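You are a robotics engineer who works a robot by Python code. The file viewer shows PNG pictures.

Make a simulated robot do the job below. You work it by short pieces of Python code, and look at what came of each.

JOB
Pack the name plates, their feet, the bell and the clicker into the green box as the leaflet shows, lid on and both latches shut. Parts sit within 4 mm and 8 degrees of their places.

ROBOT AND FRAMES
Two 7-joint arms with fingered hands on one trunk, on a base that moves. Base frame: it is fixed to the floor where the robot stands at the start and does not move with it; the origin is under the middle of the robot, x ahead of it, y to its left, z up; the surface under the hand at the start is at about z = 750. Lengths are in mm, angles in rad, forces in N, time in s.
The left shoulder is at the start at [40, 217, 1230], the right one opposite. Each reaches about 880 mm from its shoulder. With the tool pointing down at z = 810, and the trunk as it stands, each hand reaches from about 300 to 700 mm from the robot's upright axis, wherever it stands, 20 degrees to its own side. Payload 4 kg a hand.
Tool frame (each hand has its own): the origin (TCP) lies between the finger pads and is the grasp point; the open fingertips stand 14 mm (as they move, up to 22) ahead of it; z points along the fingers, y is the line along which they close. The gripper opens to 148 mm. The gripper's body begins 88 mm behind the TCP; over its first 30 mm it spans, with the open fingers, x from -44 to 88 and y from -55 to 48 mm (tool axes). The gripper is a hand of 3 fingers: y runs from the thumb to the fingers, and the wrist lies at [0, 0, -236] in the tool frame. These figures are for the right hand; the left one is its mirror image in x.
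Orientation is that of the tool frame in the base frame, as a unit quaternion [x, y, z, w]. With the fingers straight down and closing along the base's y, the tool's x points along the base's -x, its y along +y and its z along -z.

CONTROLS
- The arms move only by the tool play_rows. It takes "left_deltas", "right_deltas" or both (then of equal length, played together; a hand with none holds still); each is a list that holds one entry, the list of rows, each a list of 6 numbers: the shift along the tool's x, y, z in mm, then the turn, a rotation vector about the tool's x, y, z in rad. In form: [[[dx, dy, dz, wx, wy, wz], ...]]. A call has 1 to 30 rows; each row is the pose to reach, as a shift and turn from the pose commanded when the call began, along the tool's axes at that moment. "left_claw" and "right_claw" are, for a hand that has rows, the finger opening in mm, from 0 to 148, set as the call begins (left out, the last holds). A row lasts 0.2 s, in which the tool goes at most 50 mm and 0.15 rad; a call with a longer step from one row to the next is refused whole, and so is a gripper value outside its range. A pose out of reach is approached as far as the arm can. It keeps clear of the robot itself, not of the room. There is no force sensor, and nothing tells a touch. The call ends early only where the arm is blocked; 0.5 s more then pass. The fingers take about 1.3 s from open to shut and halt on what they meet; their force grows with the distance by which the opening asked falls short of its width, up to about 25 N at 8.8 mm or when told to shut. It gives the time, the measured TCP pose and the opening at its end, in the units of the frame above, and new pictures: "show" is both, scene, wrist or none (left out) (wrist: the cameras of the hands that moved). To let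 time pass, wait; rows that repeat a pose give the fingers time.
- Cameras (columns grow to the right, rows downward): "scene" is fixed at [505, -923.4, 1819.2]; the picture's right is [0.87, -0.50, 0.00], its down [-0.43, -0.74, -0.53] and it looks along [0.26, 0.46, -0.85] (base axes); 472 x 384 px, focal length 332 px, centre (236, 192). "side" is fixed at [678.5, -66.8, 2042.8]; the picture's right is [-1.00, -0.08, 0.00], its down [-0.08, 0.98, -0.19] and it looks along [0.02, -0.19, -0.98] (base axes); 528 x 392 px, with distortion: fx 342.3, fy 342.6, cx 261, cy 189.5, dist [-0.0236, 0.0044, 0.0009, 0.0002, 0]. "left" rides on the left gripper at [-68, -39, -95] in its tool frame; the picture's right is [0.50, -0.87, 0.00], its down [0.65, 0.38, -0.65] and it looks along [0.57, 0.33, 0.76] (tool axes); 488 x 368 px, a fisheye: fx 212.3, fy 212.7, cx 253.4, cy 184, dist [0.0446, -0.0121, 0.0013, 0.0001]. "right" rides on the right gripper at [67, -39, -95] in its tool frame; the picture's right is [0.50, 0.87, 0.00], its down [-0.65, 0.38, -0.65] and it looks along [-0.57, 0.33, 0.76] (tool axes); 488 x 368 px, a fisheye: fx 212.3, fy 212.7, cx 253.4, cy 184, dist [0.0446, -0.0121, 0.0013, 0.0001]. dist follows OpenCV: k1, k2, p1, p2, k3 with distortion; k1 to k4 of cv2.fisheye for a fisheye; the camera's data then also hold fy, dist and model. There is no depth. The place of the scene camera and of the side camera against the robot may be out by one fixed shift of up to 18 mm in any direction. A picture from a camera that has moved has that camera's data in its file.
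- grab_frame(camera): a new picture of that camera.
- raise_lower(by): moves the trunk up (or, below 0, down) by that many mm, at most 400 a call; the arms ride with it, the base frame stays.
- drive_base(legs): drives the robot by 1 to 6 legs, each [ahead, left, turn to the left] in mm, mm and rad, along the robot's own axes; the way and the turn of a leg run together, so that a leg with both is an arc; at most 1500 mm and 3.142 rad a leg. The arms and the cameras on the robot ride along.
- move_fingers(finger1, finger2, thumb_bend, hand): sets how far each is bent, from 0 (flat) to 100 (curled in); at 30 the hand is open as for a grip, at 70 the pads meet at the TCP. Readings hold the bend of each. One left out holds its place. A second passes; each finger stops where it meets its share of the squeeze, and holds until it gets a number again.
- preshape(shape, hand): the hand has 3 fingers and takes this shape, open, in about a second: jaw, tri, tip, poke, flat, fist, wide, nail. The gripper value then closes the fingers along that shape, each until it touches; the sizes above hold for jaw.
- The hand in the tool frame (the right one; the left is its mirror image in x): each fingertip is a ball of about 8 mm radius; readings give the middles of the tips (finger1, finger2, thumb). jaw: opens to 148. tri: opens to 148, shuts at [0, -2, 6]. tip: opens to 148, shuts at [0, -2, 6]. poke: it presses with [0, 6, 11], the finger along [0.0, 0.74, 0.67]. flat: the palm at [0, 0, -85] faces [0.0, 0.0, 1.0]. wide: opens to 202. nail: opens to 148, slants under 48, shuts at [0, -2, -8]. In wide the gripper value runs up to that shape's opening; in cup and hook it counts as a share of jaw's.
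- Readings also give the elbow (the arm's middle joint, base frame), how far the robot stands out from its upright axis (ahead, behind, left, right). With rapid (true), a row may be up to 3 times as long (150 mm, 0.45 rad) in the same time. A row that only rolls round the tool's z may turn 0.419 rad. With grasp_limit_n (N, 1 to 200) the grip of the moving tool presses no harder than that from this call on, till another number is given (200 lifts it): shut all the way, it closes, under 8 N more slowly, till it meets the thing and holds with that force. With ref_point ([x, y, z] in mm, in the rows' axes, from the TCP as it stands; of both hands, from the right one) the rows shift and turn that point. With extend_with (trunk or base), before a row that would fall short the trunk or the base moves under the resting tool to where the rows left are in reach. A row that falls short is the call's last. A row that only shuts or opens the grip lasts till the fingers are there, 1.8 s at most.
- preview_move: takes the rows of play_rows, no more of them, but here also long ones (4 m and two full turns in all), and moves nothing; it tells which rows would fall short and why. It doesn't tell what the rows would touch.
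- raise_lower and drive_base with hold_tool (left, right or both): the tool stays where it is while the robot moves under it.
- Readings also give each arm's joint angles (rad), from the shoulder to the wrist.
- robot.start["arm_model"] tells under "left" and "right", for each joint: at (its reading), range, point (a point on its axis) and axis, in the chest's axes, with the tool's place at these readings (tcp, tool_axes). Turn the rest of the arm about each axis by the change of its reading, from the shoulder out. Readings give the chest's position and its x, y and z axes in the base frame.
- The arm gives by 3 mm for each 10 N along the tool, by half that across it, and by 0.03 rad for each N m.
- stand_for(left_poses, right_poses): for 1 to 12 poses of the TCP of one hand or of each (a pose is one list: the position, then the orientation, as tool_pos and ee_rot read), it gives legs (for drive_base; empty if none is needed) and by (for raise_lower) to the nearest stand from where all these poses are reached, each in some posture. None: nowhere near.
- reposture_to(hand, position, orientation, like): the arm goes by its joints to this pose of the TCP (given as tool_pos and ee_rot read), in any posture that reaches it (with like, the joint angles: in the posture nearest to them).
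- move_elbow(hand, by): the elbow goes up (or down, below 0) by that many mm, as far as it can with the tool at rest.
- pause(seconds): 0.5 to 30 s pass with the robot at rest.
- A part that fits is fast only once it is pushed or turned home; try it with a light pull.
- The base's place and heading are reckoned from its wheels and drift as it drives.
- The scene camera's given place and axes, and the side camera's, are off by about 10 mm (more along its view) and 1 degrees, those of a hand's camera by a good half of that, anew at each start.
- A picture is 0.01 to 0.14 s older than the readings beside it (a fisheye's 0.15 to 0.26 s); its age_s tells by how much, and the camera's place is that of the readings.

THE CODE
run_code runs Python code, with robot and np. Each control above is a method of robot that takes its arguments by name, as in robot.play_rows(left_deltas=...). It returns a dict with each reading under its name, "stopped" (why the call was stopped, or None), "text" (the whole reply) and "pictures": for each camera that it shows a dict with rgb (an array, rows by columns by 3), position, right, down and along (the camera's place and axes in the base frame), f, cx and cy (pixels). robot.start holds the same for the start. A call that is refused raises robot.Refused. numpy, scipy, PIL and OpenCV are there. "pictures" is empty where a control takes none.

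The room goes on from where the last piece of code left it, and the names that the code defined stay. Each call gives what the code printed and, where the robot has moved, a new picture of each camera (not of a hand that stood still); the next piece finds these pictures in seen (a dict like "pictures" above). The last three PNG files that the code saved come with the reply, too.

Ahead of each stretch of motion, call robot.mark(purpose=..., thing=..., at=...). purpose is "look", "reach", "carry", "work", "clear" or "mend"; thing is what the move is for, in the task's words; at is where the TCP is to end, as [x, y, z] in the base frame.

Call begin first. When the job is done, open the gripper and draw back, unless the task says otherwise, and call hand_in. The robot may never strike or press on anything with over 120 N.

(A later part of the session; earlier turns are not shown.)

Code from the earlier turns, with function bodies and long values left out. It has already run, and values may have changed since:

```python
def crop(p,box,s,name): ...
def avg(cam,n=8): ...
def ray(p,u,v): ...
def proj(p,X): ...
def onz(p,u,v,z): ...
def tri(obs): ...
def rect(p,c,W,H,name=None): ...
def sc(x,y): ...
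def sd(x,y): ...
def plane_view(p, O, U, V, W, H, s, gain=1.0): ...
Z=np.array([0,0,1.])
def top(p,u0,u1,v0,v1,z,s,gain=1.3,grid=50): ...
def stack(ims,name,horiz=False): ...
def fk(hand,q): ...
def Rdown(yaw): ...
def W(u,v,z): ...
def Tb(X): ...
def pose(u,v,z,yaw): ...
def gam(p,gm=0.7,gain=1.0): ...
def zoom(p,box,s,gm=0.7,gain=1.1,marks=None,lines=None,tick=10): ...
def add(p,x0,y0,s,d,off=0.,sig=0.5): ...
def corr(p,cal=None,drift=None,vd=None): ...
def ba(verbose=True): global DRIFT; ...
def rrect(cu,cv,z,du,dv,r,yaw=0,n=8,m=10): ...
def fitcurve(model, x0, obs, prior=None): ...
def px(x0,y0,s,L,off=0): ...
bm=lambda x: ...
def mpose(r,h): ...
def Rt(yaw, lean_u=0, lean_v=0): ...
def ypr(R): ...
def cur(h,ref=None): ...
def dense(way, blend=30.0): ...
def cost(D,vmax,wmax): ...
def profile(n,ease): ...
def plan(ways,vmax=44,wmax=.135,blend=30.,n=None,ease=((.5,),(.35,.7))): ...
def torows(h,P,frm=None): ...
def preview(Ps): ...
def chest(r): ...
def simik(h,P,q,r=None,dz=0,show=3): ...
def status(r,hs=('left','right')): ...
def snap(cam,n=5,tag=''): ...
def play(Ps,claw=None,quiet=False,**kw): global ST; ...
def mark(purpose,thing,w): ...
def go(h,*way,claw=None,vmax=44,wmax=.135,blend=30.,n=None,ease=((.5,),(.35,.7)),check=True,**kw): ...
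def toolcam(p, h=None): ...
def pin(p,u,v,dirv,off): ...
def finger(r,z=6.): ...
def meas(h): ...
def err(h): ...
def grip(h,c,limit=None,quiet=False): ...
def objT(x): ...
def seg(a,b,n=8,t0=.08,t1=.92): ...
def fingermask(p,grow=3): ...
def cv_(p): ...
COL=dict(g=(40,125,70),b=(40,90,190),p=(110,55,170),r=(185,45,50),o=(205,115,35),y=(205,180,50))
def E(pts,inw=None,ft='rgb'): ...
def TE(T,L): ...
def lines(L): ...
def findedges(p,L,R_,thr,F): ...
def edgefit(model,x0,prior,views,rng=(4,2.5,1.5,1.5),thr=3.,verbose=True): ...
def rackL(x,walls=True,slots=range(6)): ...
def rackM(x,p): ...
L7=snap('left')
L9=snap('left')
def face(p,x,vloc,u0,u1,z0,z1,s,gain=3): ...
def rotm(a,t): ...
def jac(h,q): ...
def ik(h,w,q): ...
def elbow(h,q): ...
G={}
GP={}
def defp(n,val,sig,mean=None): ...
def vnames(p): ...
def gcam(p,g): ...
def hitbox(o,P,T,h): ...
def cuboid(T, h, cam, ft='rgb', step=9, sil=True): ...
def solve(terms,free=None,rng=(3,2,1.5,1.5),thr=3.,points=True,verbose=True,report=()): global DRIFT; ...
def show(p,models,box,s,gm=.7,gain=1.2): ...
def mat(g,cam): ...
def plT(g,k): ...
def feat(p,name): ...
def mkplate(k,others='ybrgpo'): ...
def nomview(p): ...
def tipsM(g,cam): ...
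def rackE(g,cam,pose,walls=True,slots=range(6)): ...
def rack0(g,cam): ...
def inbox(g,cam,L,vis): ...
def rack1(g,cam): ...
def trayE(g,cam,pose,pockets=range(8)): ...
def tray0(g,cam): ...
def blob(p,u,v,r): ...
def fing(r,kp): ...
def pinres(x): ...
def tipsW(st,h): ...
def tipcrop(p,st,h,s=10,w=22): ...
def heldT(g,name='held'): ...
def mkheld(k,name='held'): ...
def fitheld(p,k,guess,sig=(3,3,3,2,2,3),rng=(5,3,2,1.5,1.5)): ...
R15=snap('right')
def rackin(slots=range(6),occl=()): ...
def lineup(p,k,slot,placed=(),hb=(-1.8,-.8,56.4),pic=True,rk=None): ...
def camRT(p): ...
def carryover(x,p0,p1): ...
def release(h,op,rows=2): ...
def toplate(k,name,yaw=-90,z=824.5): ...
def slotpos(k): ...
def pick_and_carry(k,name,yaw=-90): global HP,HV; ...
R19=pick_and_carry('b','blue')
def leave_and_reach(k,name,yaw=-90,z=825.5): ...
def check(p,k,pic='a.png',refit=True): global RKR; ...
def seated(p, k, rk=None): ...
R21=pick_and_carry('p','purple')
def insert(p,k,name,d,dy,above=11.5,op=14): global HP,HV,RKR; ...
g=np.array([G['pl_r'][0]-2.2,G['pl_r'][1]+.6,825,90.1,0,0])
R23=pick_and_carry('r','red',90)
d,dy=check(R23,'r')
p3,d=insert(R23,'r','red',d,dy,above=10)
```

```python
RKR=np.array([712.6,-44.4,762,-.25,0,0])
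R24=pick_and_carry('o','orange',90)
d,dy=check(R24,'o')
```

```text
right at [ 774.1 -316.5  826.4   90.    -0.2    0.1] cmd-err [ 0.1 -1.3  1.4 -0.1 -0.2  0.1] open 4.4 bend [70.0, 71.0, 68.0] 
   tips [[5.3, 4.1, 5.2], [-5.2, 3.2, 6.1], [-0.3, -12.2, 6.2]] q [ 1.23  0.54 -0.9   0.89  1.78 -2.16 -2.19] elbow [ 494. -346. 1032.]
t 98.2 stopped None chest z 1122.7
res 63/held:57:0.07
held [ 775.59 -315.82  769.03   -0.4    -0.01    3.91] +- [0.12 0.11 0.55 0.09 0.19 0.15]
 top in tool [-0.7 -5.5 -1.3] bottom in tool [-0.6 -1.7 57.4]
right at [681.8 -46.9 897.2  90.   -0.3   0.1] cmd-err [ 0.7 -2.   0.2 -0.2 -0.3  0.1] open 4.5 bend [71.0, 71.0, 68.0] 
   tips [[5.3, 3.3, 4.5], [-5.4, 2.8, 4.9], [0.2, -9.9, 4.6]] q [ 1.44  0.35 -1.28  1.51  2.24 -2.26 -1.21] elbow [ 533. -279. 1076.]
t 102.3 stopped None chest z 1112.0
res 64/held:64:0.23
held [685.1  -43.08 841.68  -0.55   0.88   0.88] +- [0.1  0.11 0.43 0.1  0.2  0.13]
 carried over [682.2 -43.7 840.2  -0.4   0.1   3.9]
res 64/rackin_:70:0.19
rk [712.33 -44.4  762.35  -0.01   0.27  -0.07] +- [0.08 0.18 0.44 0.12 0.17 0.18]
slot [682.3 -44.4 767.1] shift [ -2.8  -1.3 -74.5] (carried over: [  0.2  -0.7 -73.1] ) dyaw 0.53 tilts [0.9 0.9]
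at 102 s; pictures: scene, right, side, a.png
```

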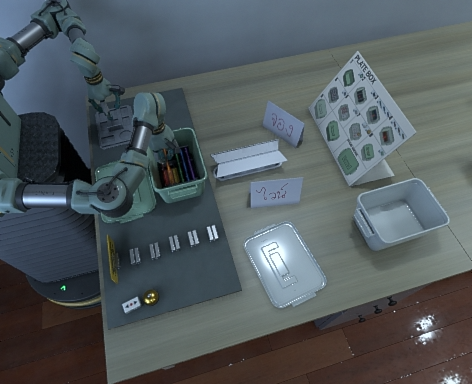

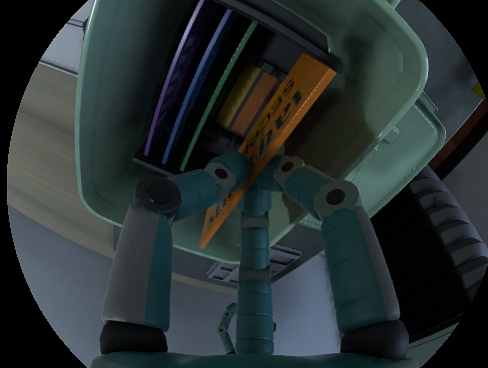

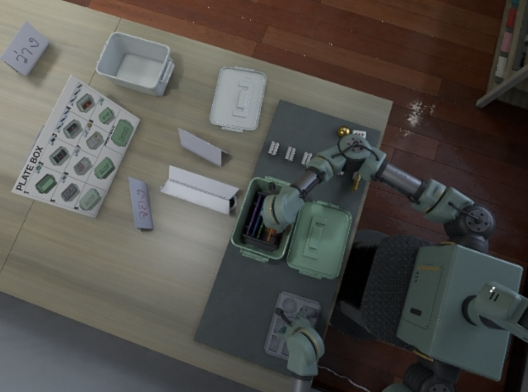

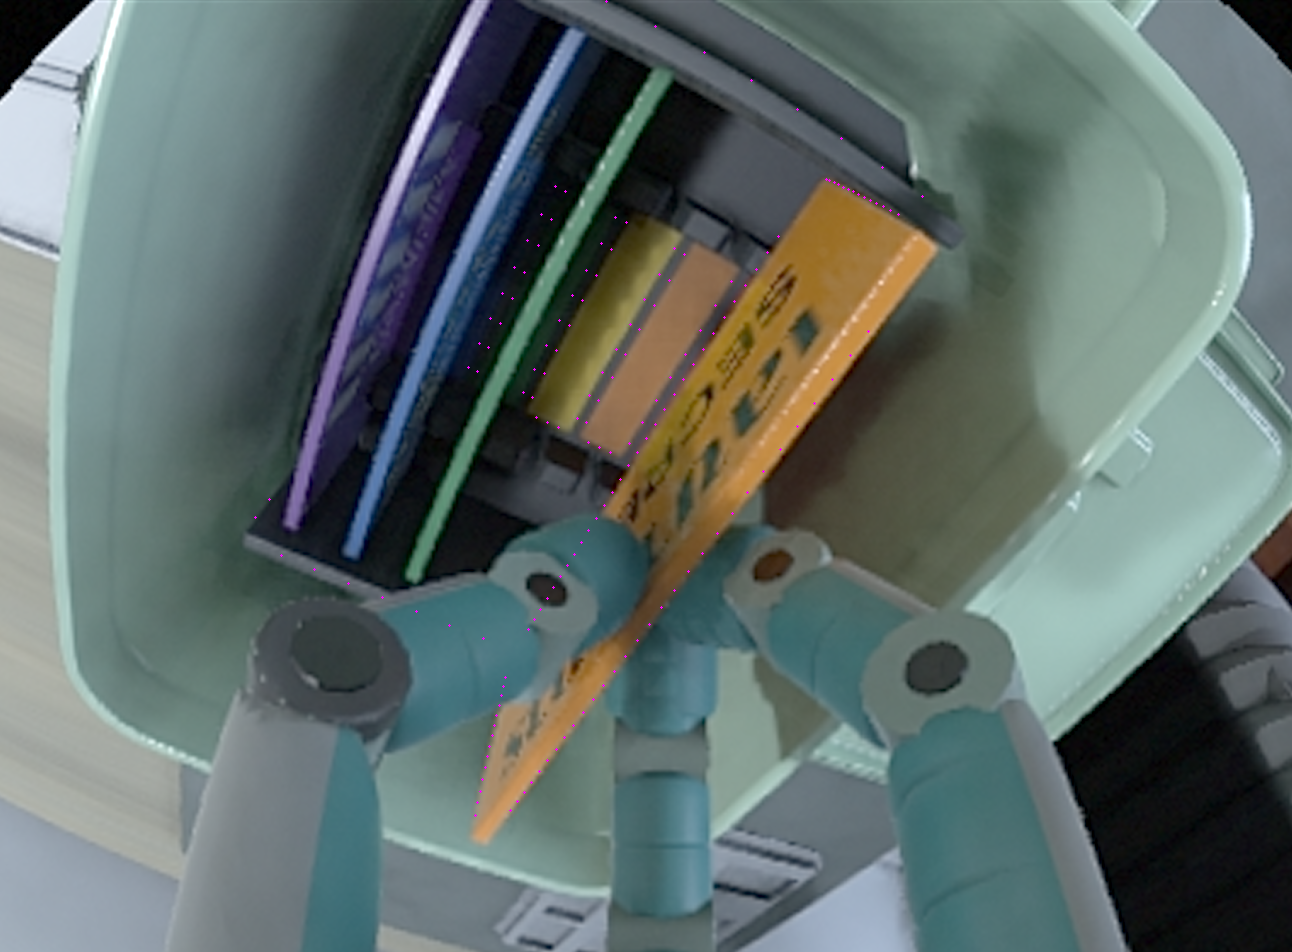

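```python
d[0]=-2.4;d[1]=-1.2
p3,d=insert(R24,'o','orange',d,dy,above=11)
```

```text
carried over [682.5 -43.5 790.4   0.    0.8   1. ]
res 65/rackin_:50:0.23
rk [711.78 -43.86 763.12   0.05   0.    -0.  ] +- [0.06 0.17 0.28 0.11 0.18 0.16]
slot [681.8 -43.9 767.9] shift [ -0.7  -0.4 -22.4] (carried over: [ -0.7  -0.4 -22.4] ) dyaw 0.02 tilts [0.8 1. ]
right at [679.8 -45.4 832.2  90.5  -0.1   0.1] cmd-err [ 1.5  1.  -0.3 -0.1 -0.1  0.1] open 4.5 bend [71.0, 71.0, 68.0] 
   tips [[5.3, 3.3, 4.5], [-5.4, 2.8, 4.9], [0.2, -9.9, 4.6]] q [ 1.3   0.35 -1.26  1.52  2.07 -2.19 -1.28] elbow [ 524. -281. 1026.]
t 104.8 stopped None chest z 1112.0
 carried over [681.5 -43.2 777.7  -0.1   0.9   1. ]
res 66/rackin_:42:0.24
rk [711.35 -43.79 760.45   0.01  -0.19  -0.07] +- [0.07 0.18 0.28 0.11 0.19 0.15]
slot [681.3 -43.8 765.2] shift [ -0.2  -0.5 -12.5] (carried over: [ -0.2  -0.5 -12.5] ) dyaw 0.12 tilts [0.9 1. ]
at 105 s; pictures: scene, right, side, a.png
```

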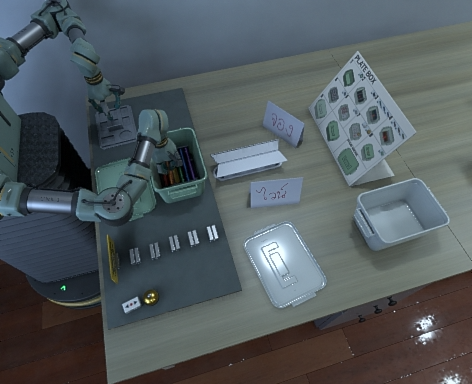

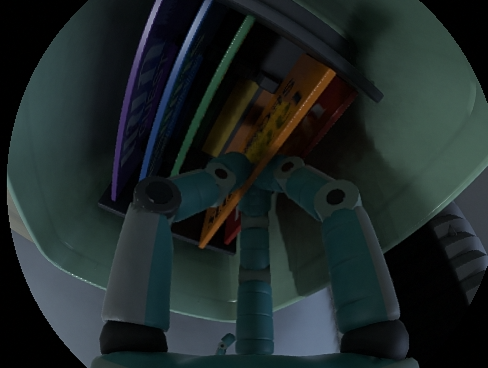

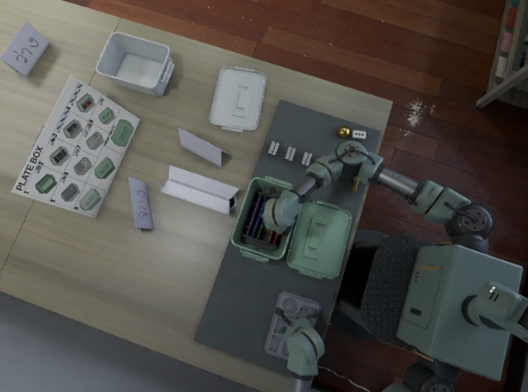

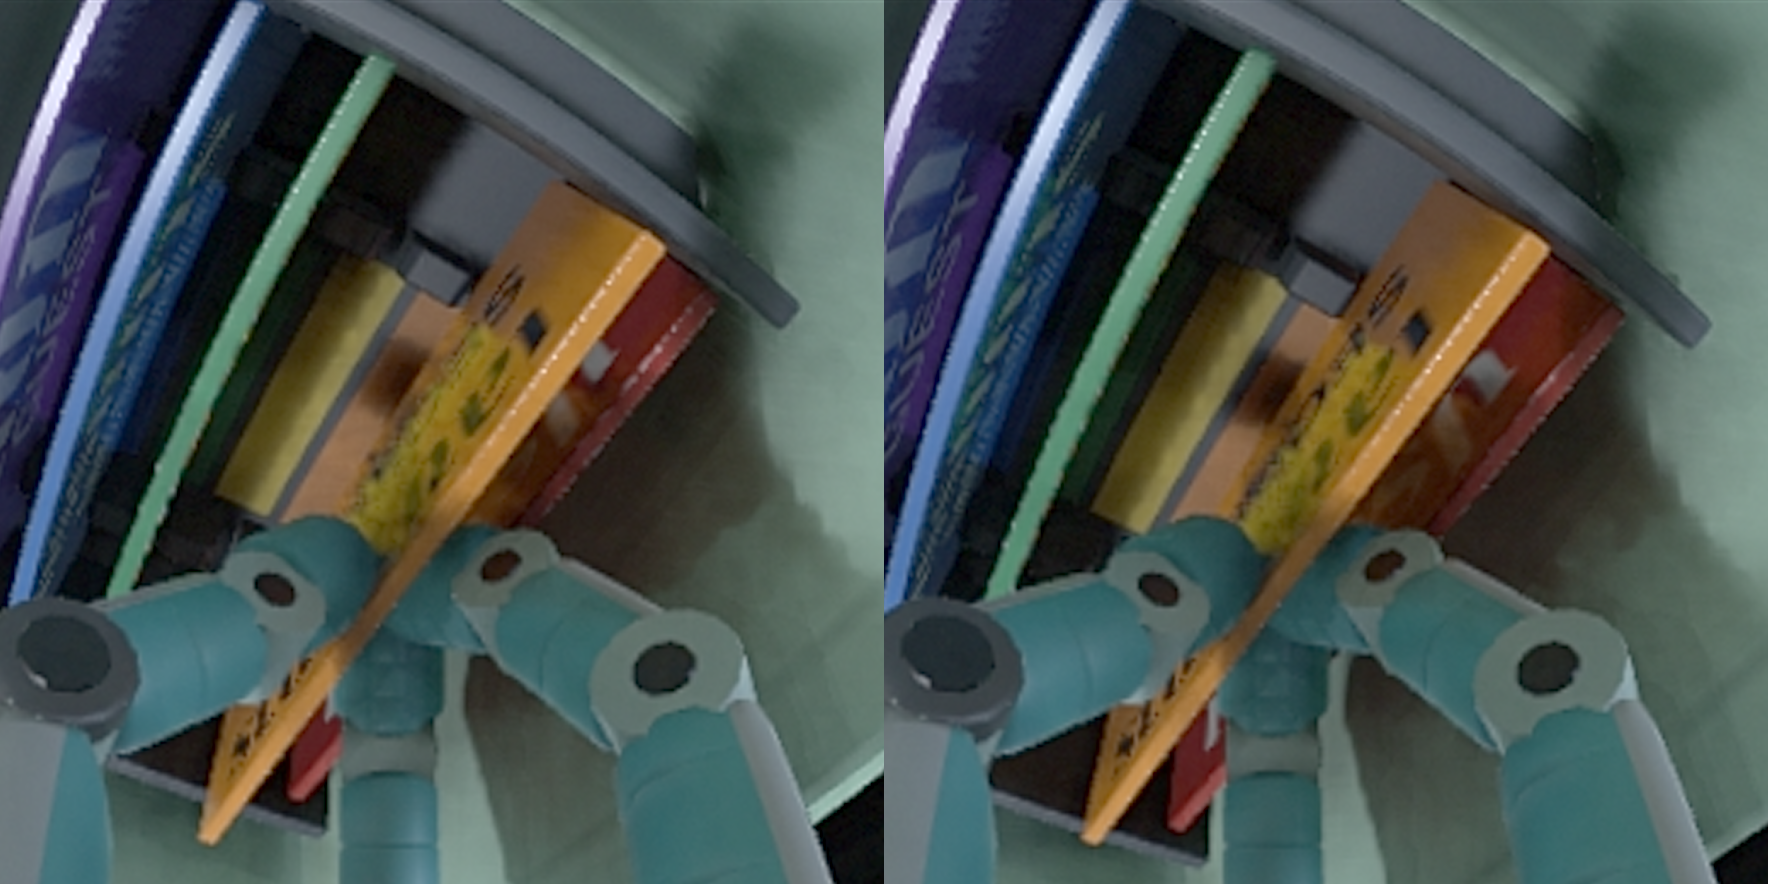

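```python
mark('clear','orange name plate',(680,-45,875))
release('right',14);PLACED=[0,1,3,4,5]
G['pl_y'][0]=446.2
leave_and_reach('y','yellow',90,825.5)
```

```text
right at [ 445.4 -323.9  827.4   90.    -0.1   -0.3] cmd-err [ 1.4 -0.9  1.9 -0.1 -0.1 -0.3] open 28.8 bend [62.0, 62.0, 62.0] 
   tips [[20.2, 12.3, 6.1], [-19.9, 12.1, 6.2], [0.4, -23.4, 5.9]] q [ 1.03  1.4  -1.19  2.4   1.98 -1.85 -1.59] elbow [ 259. -537. 1081.]
t 111.3 stopped None chest z 1117.3
res 68/ply:27:0.08
pl_y [ 444.95 -322.42   -0.28    0.52] +- [0.11 0.08 0.07 0.13]
plate - tcp [-0.4  1.5]
at 111 s; pictures: scene, right, side, b.png
```

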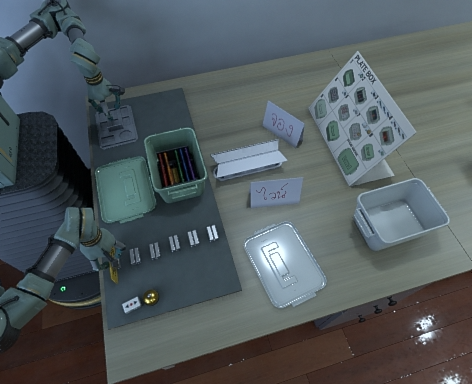

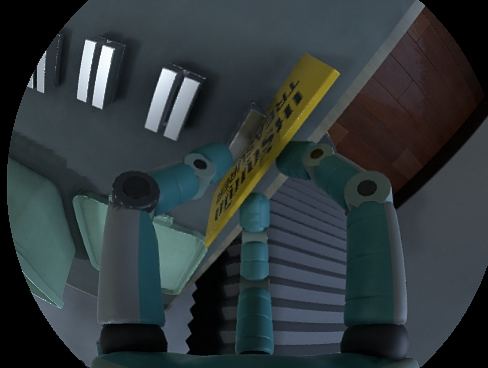

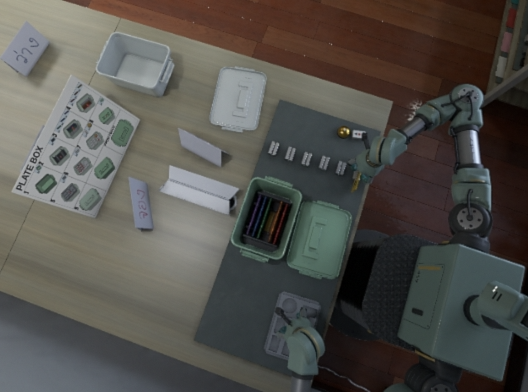

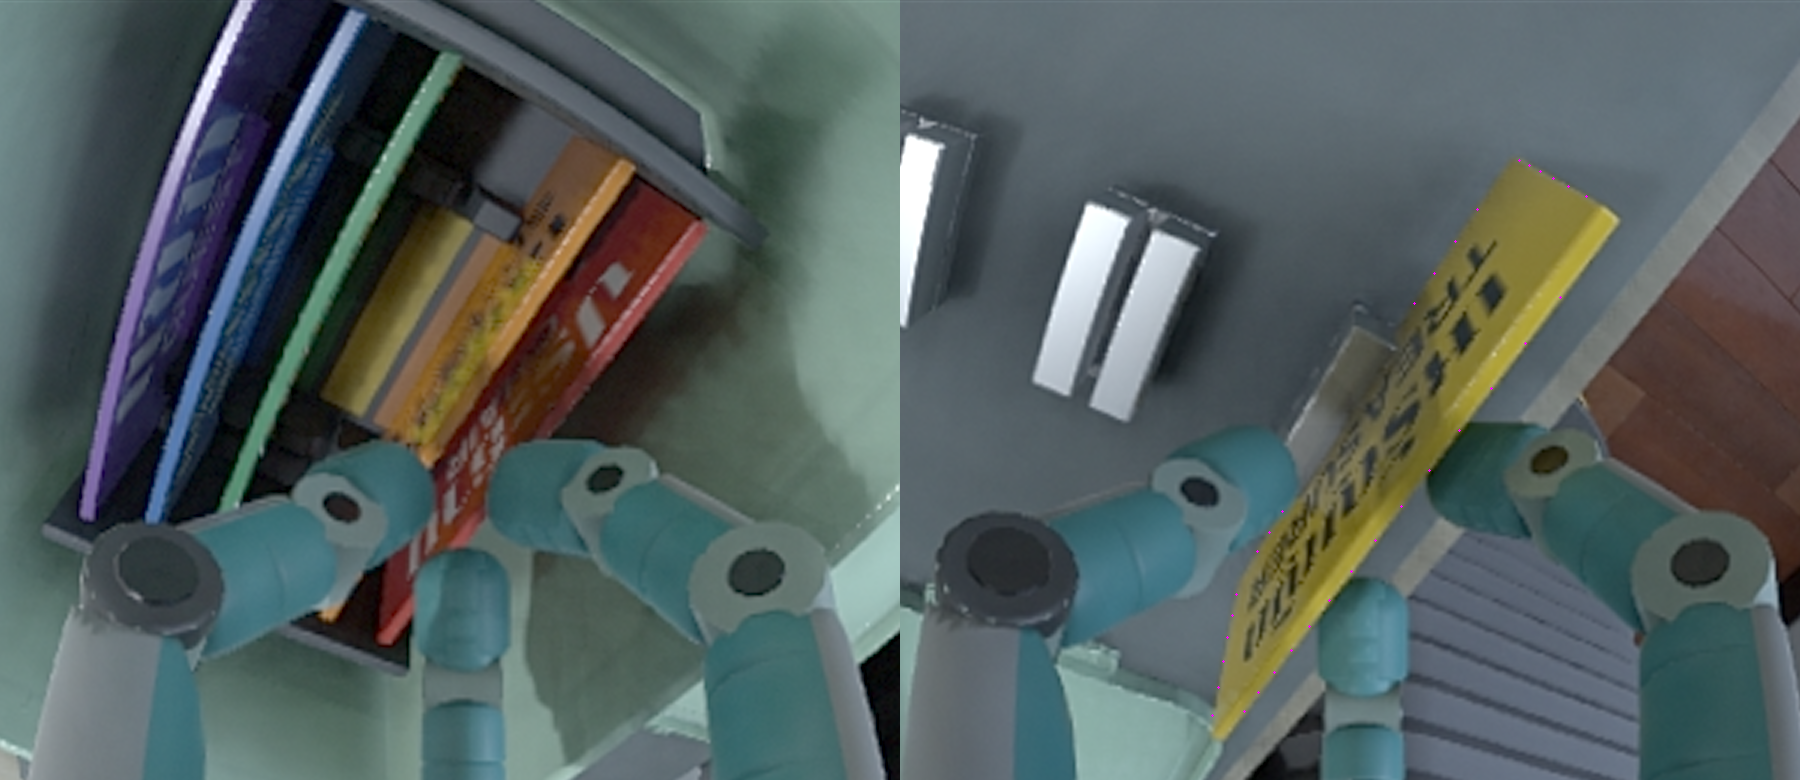

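```python
def pick_and_carry(k,name,yaw=-90,adj=(0,0,0)):
    global HP,HV
    t=cur('right')+np.r_[adj,0,0,0]
    play({'right':np.array([t]*7)},{'right':0})
    HV=snap('right',4);x=G['pl_'+k]
    HP=fitheld(HV,k,[x[0],x[1],768.5,x[2],0,0],sig=(3,2,1,1,.5,2))
    c=cur('right');s=slotpos(k);off=meas('right')[:3]-HP[:3];off[0]=-2.5
    t=np.r_[s+off,c[3]+RKR[3]-HP[3],0,0];mark('carry',name+' name plate',t+[0,0,11,0,0,0])
    a=c+[0,0,25,0,0,0];b=c.copy();b[2]=968;d=t.copy();d[2]=968;e=t.copy();e[2]=897
    go('right',a,b,d,e,blend=[5,45,45],ease=((.15,.3,.6),(.25,.6)))
    return snap('right')
RKR=np.array([712,-44.2,762,0,0,0])
R25=pick_and_carry('y','yellow',90,(-2.3,.5,-.5))
d,dy=check(R25,'y')
```

```text
right at [ 442.3 -322.8  825.4   90.    -0.1   -0.3] cmd-err [ 0.6 -0.3  0.4 -0.1 -0.1 -0.3] open 2.4 bend [71.0, 71.0, 69.0] 
   tips [[4.9, 4.6, 4.9], [-6.1, 4.7, 3.4], [-0.4, -8.8, 5.7]] q [ 1.02  1.41 -1.19  2.4   1.97 -1.85 -1.58] elbow [ 259. -535. 1084.]
t 113.1 stopped None chest z 1117.3
res 69/held:59:0.09
held [ 443.26 -321.67  769.53   -0.48   -0.16    0.68] +- [0.11 0.1  0.47 0.1  0.19 0.16]
 top in tool [-1.3 -1.6 -2.9] bottom in tool [-1.4 -1.  55.9]
right at [699.  -44.5 896.5  90.4   0.    0. ] cmd-err [-0.5  0.8 -0.5 -0.1  0.   0. ] open 2.5 bend [71.0, 71.0, 69.0] 
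   tips [[4.9, 4.6, 4.9], [-5.3, 5.3, 4.2], [-0.4, -8.8, 5.7]] q [ 1.43  0.31 -1.24  1.42  2.22 -2.3  -1.26] elbow [ 539. -266. 1069.]
t 117.8 stopped None chest z 1113.8
res 70/held:63:0.24
held [702.44 -44.57 841.28   0.7    0.83   0.06] +- [0.11 0.11 0.43 0.1  0.2  0.14]
 carried over [701.  -44.5 840.1   0.   -0.    0.5]
res 70/rackin_:42:0.20
rk [711.84 -43.94 763.13   0.09   0.17  -0.03] +- [0.09 0.19 0.49 0.12 0.18 0.18]
slot [701.8 -44.  767.9] shift [ -0.6   0.6 -73.3] (carried over: [  0.8   0.6 -72.2] ) dyaw -0.60 tilts [0.8 0.1]
at 118 s; pictures: scene, right, side, a.png
```

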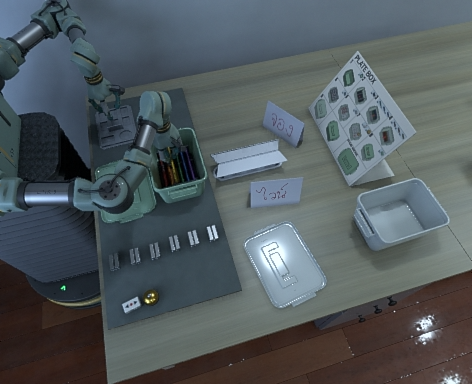

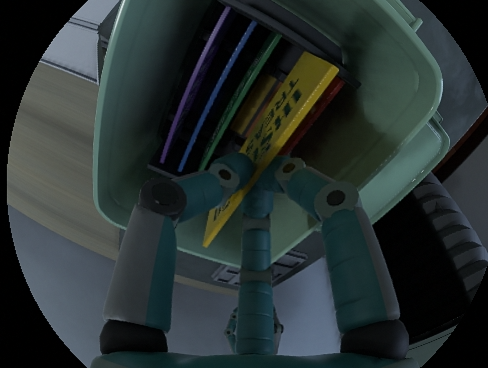

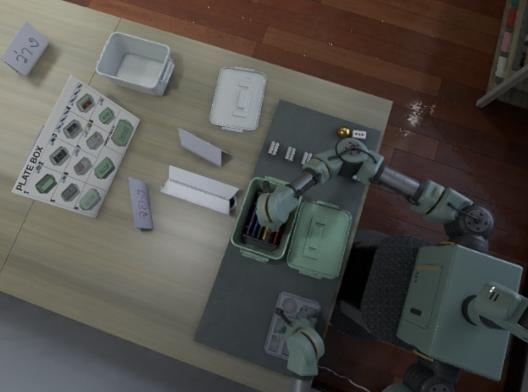

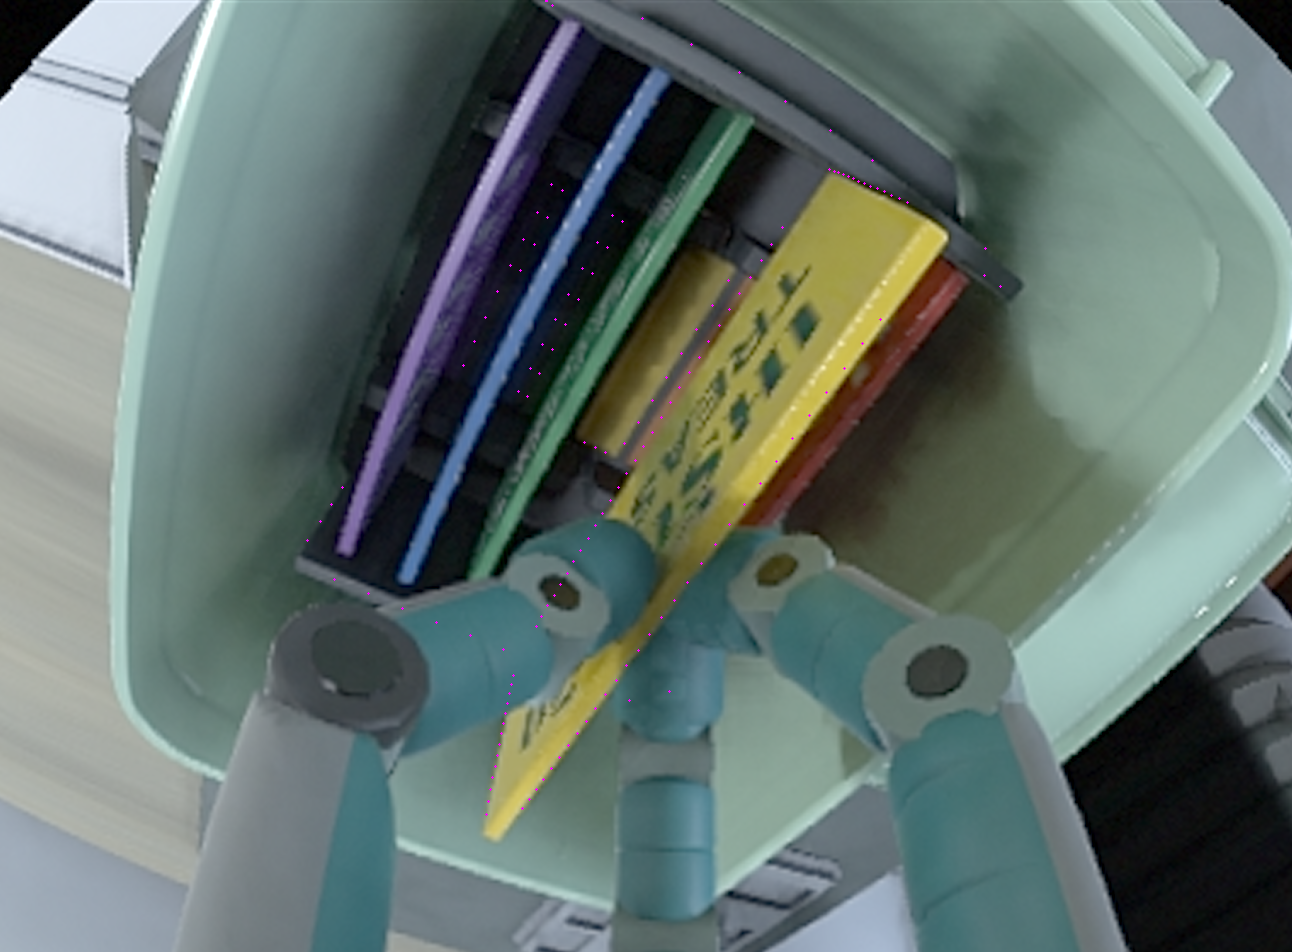

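```python
d[0]=-.5;d[1]=0
p3,d=insert(R25,'y','yellow',d,dy,above=11.5)
```

```text
carried over [700.7 -45.8 791.3   0.2   0.7   0. ]
res 71/rackin_:28:0.19
rk [711.02 -44.46 762.64   0.02  -0.01  -0.07] +- [0.1  0.18 0.31 0.11 0.19 0.19]
slot [701.  -44.5 767.5] shift [  0.3   1.4 -23.8] (carried over: [  0.3   1.4 -23.8] ) dyaw -0.22 tilts [0.7 0. ]
right at [699.5 -46.4 832.9  89.9   0.   -0.2] cmd-err [ 0.3 -1.6  0.  -0.2  0.  -0.2] open 2.5 bend [71.0, 71.0, 69.0] 
   tips [[4.9, 4.6, 4.9], [-5.3, 5.3, 4.2], [-0.4, -8.8, 5.7]] q [ 1.29  0.31 -1.22  1.42  2.04 -2.22 -1.33] elbow [ 528. -265. 1021.]
t 120.5 stopped None chest z 1113.8
 carried over [701.6 -44.5 778.1   0.2   0.7  -0. ]
res 72/rackin_:21:0.29
rk [711.31 -43.45 760.2    0.4   -0.11  -0.03] +- [0.12 0.19 0.3  0.13 0.19 0.18]
slot [701.3 -43.5 765. ] shift [ -0.3   1.  -13.1] (carried over: [ -0.3   1.  -13.1] ) dyaw 0.21 tilts [ 0.7 -0. ]
at 121 s; pictures: scene, right, side, a.png
```

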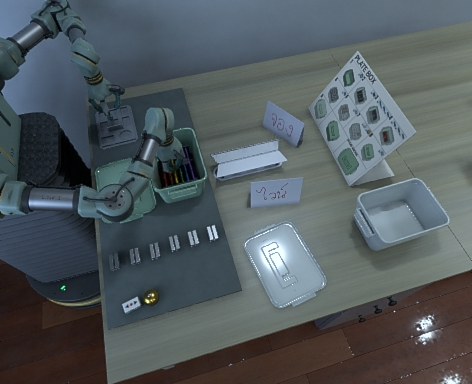

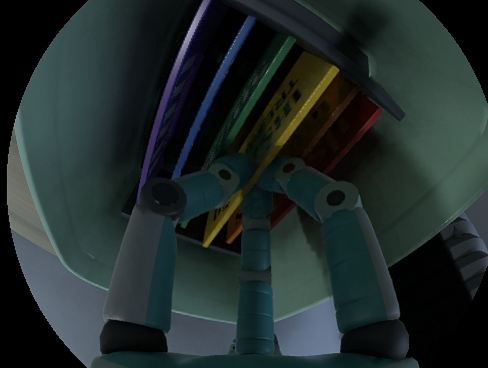

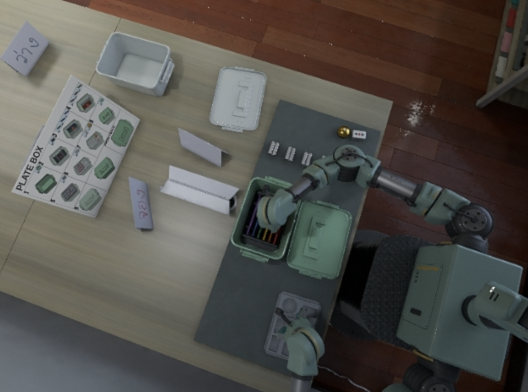

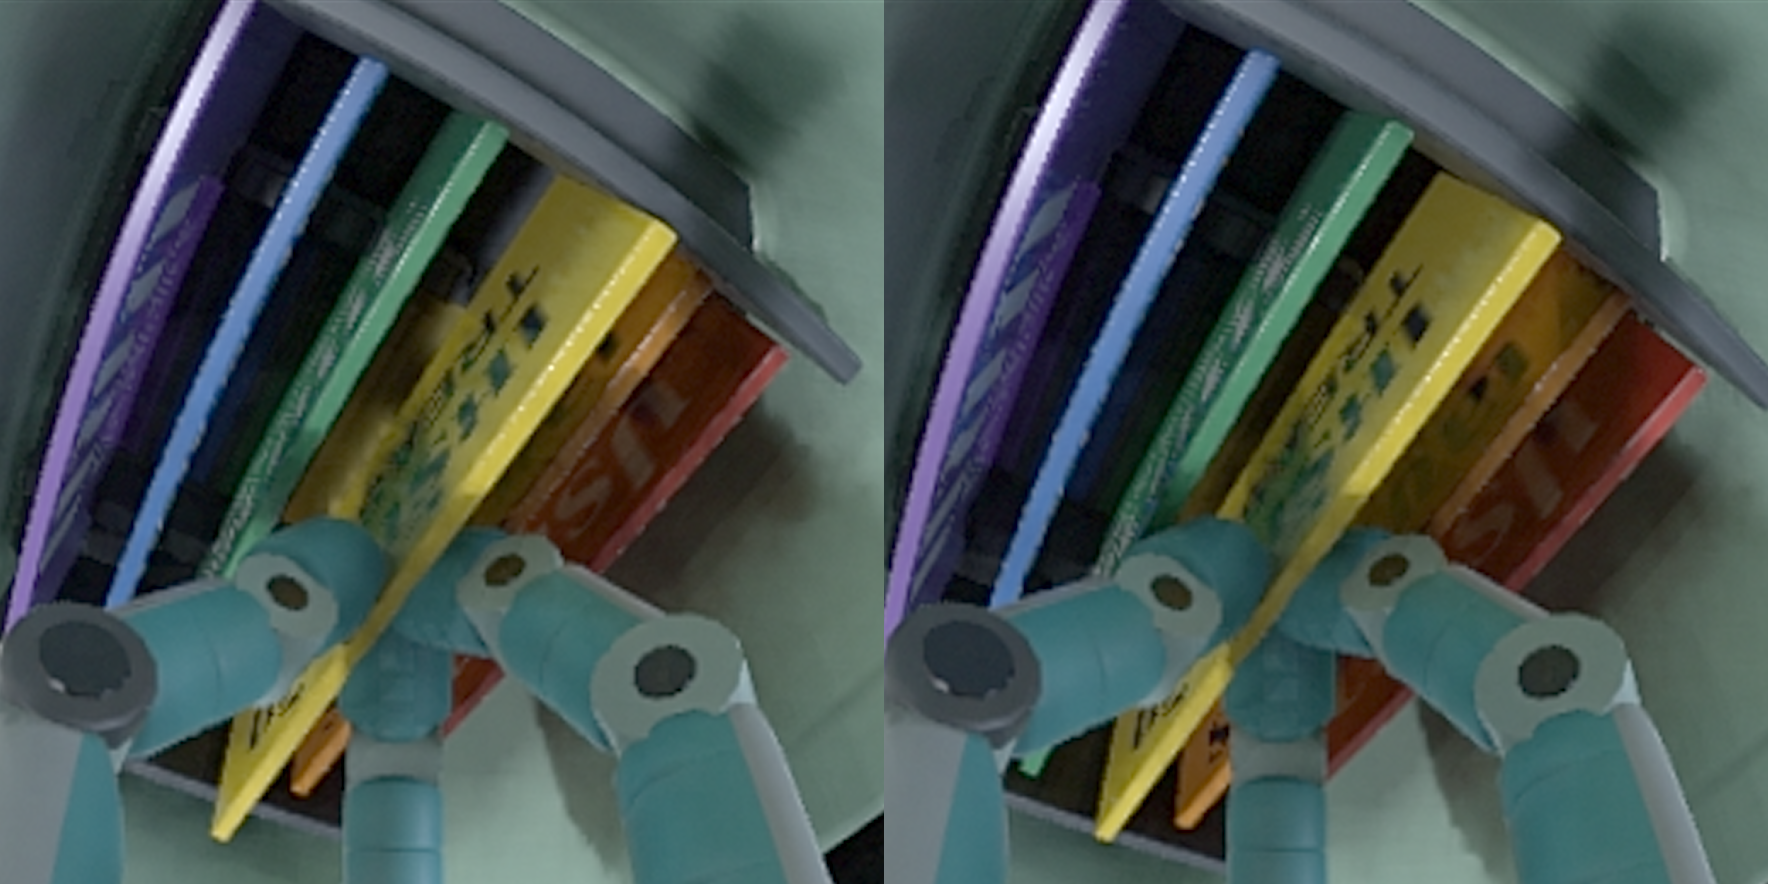

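```python
mark('clear','yellow name plate',(700,-48,925))
release('right',14);PLACED=[0,1,2,3,4,5]
c=cur('right');go('right',(c[0],c[1],925,c[3]),vmax=35,ease=((.5,),(.6,)),check=False)
R26=snap('right',6);D26=snap('side');S26=snap('scene')
zoom(R26,(40,0,460,290),3.6,.6,1.4).save('a.png')
stack([top(corr(p),600,830,-200,110,882,2.8,1.6,grid=20) for p in (R26,R15)],'b.png',True)
```

```text
right at [699.3 -46.5 925.3  89.9   0.   -0.2] cmd-err [ 0.2 -1.7  0.3 -0.2  0.  -0.2] open 14.6 bend [67.0, 67.0, 66.0] 
   tips [[13.0, 7.3, 5.2], [-12.7, 5.9, 5.3], [0.7, -14.8, 5.1]] q [ 1.5   0.32 -1.28  1.41  2.3  -2.3  -1.24] elbow [ 535. -265. 1098.]
t 123.0 stopped None chest z 1113.7
at 123 s; pictures: scene, right, side, a.png, b.png
```

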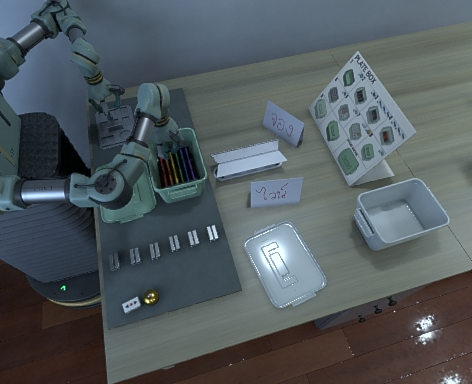

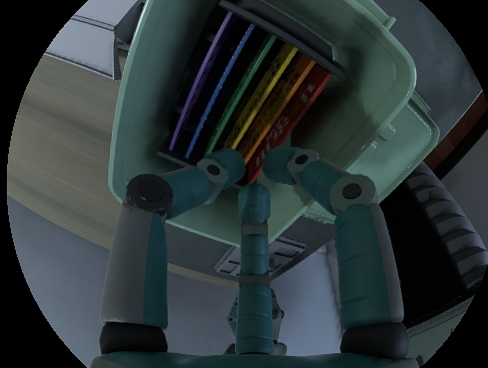

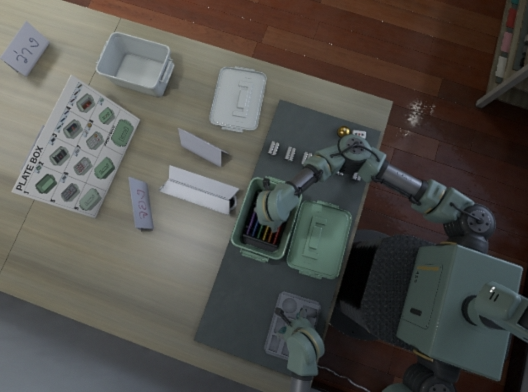

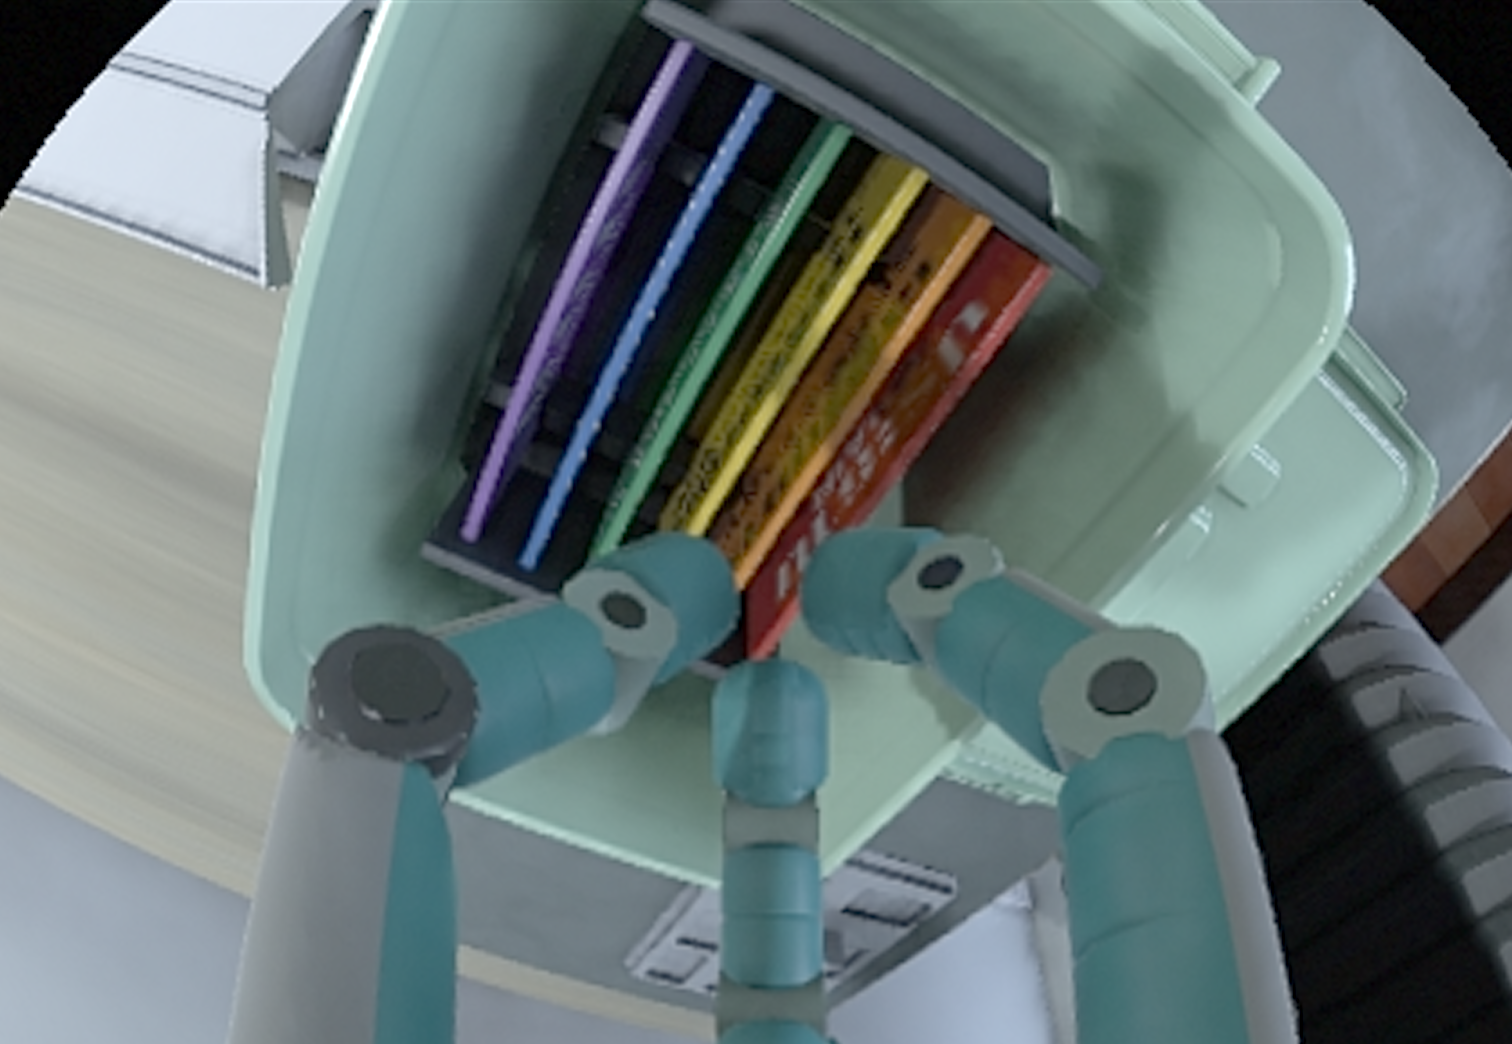

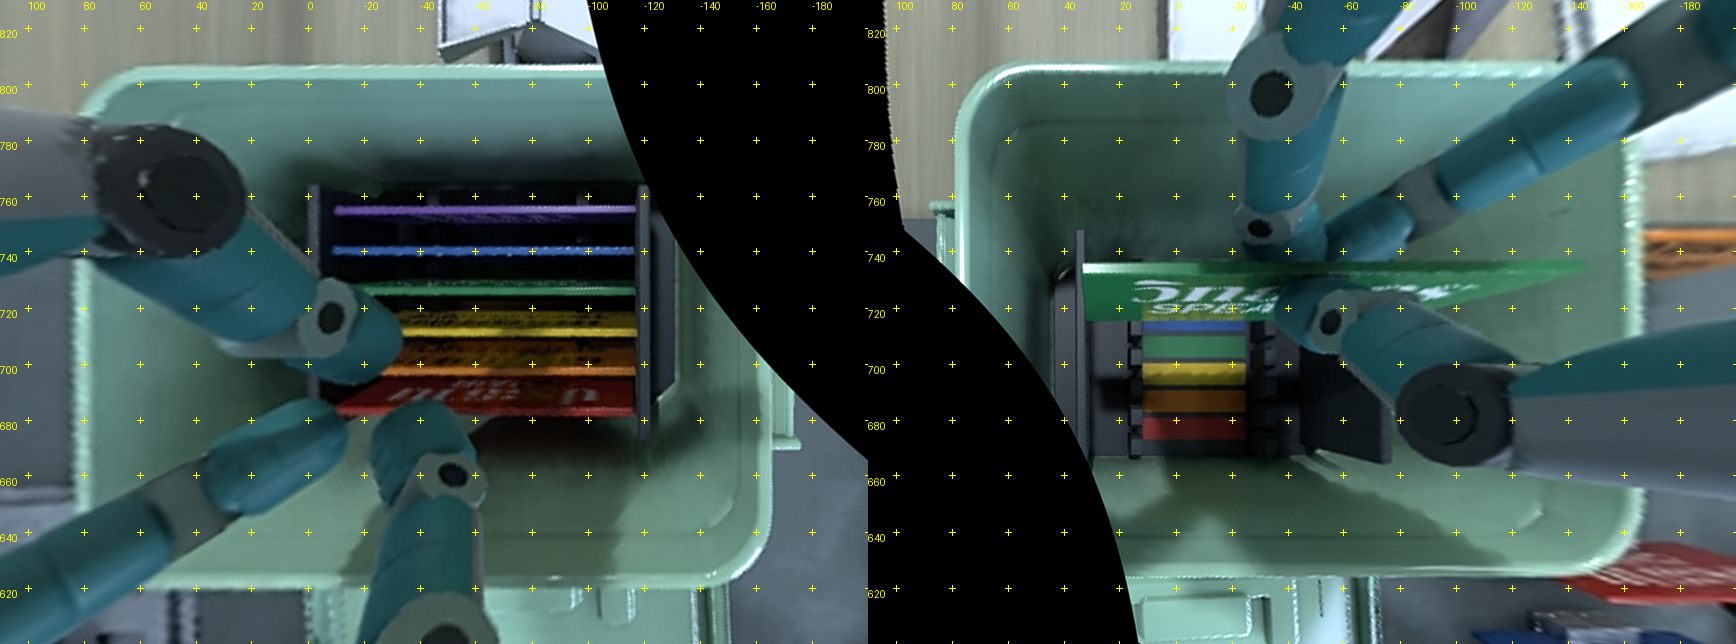

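```python
def rr_local(du,dv,r,n=5,m=10):
    P=[];N=[];C=[(du/2-r,dv/2-r),(-du/2+r,dv/2-r),(-du/2+r,-dv/2+r),(du/2-r,-dv/2+r)];out=[]
    for k,(a,b) in enumerate(C):
        t=np.linspace(k*np.pi/2,(k+1)*np.pi/2,n+2)[1:-1];d=np.stack([np.cos(t),np.sin(t),0*t],1);out.append((np.array([a,b,0])+r*d,-d))
        t=(k+1)*np.pi/2;d=np.array([np.cos(t),np.sin(t),0]);a2,b2=C[(k+1)%4];out.append((seg(np.array([a,b,0])+r*d,np.array([a2,b2,0])+r*d,m,0.02,.98),-d))
    return out
COL['m']=(135,175,150)
defp('box',[714,-43,879,0.1],[4,4,6,1]);defp('bdim',[188,248,28,2.0],[4,4,4,1])
def boxrim(g,cam):
    x=g['box'];du,dv,r,rb=g['bdim'];T=objT([*x,0,0]);L=[];vis=[];o=np.array(cam['position'])
    for P,N in rr_local(du-2*rb,dv-2*rb,r-rb):
        Pw=T(P-[0,0,rb]);Nw=T(np.broadcast_to(N,P.shape))-T(np.zeros(3));t=np.cross(Nw,Z);w=Pw-o;n=np.cross(t,w);n/=np.linalg.norm(n,axis=1)[:,None];n*=-np.sign((n*Nw).sum(1))[:,None]
        L.append((Pw+n*rb,-n,'c_m'));vis.append(((w*Nw).sum(1)<0)&((np.abs(P[:,0])>55)|(n[:,2]>.35)))
    return L,np.concatenate(vis)
BV=[R15,R19,R21,R23,R24,R25,R26]
solve([(p,boxrim,['box','bdim']) for p in BV],free=['box','bdim'],points=False,rng=(5,3,2,1.5))
RINf=rackin(slots=[],occl=[])
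for p in (R15,R19,R21,R23,R24,R25,R26,L7,L9):
    b0=G['box'].copy();gp=GP['box'];GP['box']=(b0,np.array([3,3,1.,1]))
    solve([(p,boxrim,['box'])],free=['box'],points=False,rng=(3,2,1.5),verbose=False);print(p['id'],p['cam'],G['box'].round(1));G['box']=b0;GP['box']=gp
defp('rk',[712,-44.2,762,0,0,0],[2,2,1,.5,.2,.2]);solve([(R26,RINf,['rk'])],free=['rk'],points=False)
for k in 'roygbp': seated(R26,k)
stack([show(R26,[boxrim,RINf],(60,0,460,270),2.3),show(R15,[boxrim],(60,0,460,270),2.3)],'a.png',True)
```

```text
res 40/boxrim:22:1.05 45/boxrim:19:0.24 52/boxrim:19:0.43 58/boxrim:13:0.24 64/boxrim:13:1.15 70/boxrim:14:0.47 73/boxrim:9:0.27
box [715.15 -44.74 884.52   0.36] +- [0.13 0.17 0.32 0.09]
bdim [181.73 245.49  24.93   1.7 ] +- [0.62 0.67 0.4  0.91]
40 right [716.8 -43.9 883.8  -0.1]
45 right [717.  -44.9 885.   -0. ]
52 right [716.1 -45.7 884.4   0.1]
58 right [714.9 -44.8 884.7   0.1]
64 right [714.5 -46.8 884.2   0.5]
70 right [713.7 -47.9 886.1   0.6]
73 right [714.7 -43.2 884.7  -0.1]
19 left [715.1 -44.7 884.5   0.4]
24 left [714.4 -46.5 884.8   0.4]
res 73/rackin_:31:0.41
rk [712.79 -42.59 762.11   0.74   0.23  -0.07] +- [0.25 0.18 0.77 0.08 0.17 0.19]
r top offset [-2.2  0.9  0. ] yaw -0.8
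o top offset [-1.8 -0.4  0. ] yaw -0.7
y top offset [-2.2 -1.6  0. ] yaw -0.8
g top offset [-1.6 -1.   0. ] yaw -0.8
b top offset [-1.2 -0.4  0. ] yaw -0.8
p top offset [-0.5 -1.4  0. ] yaw -0.4
at 123 s; pictures: a.png
```

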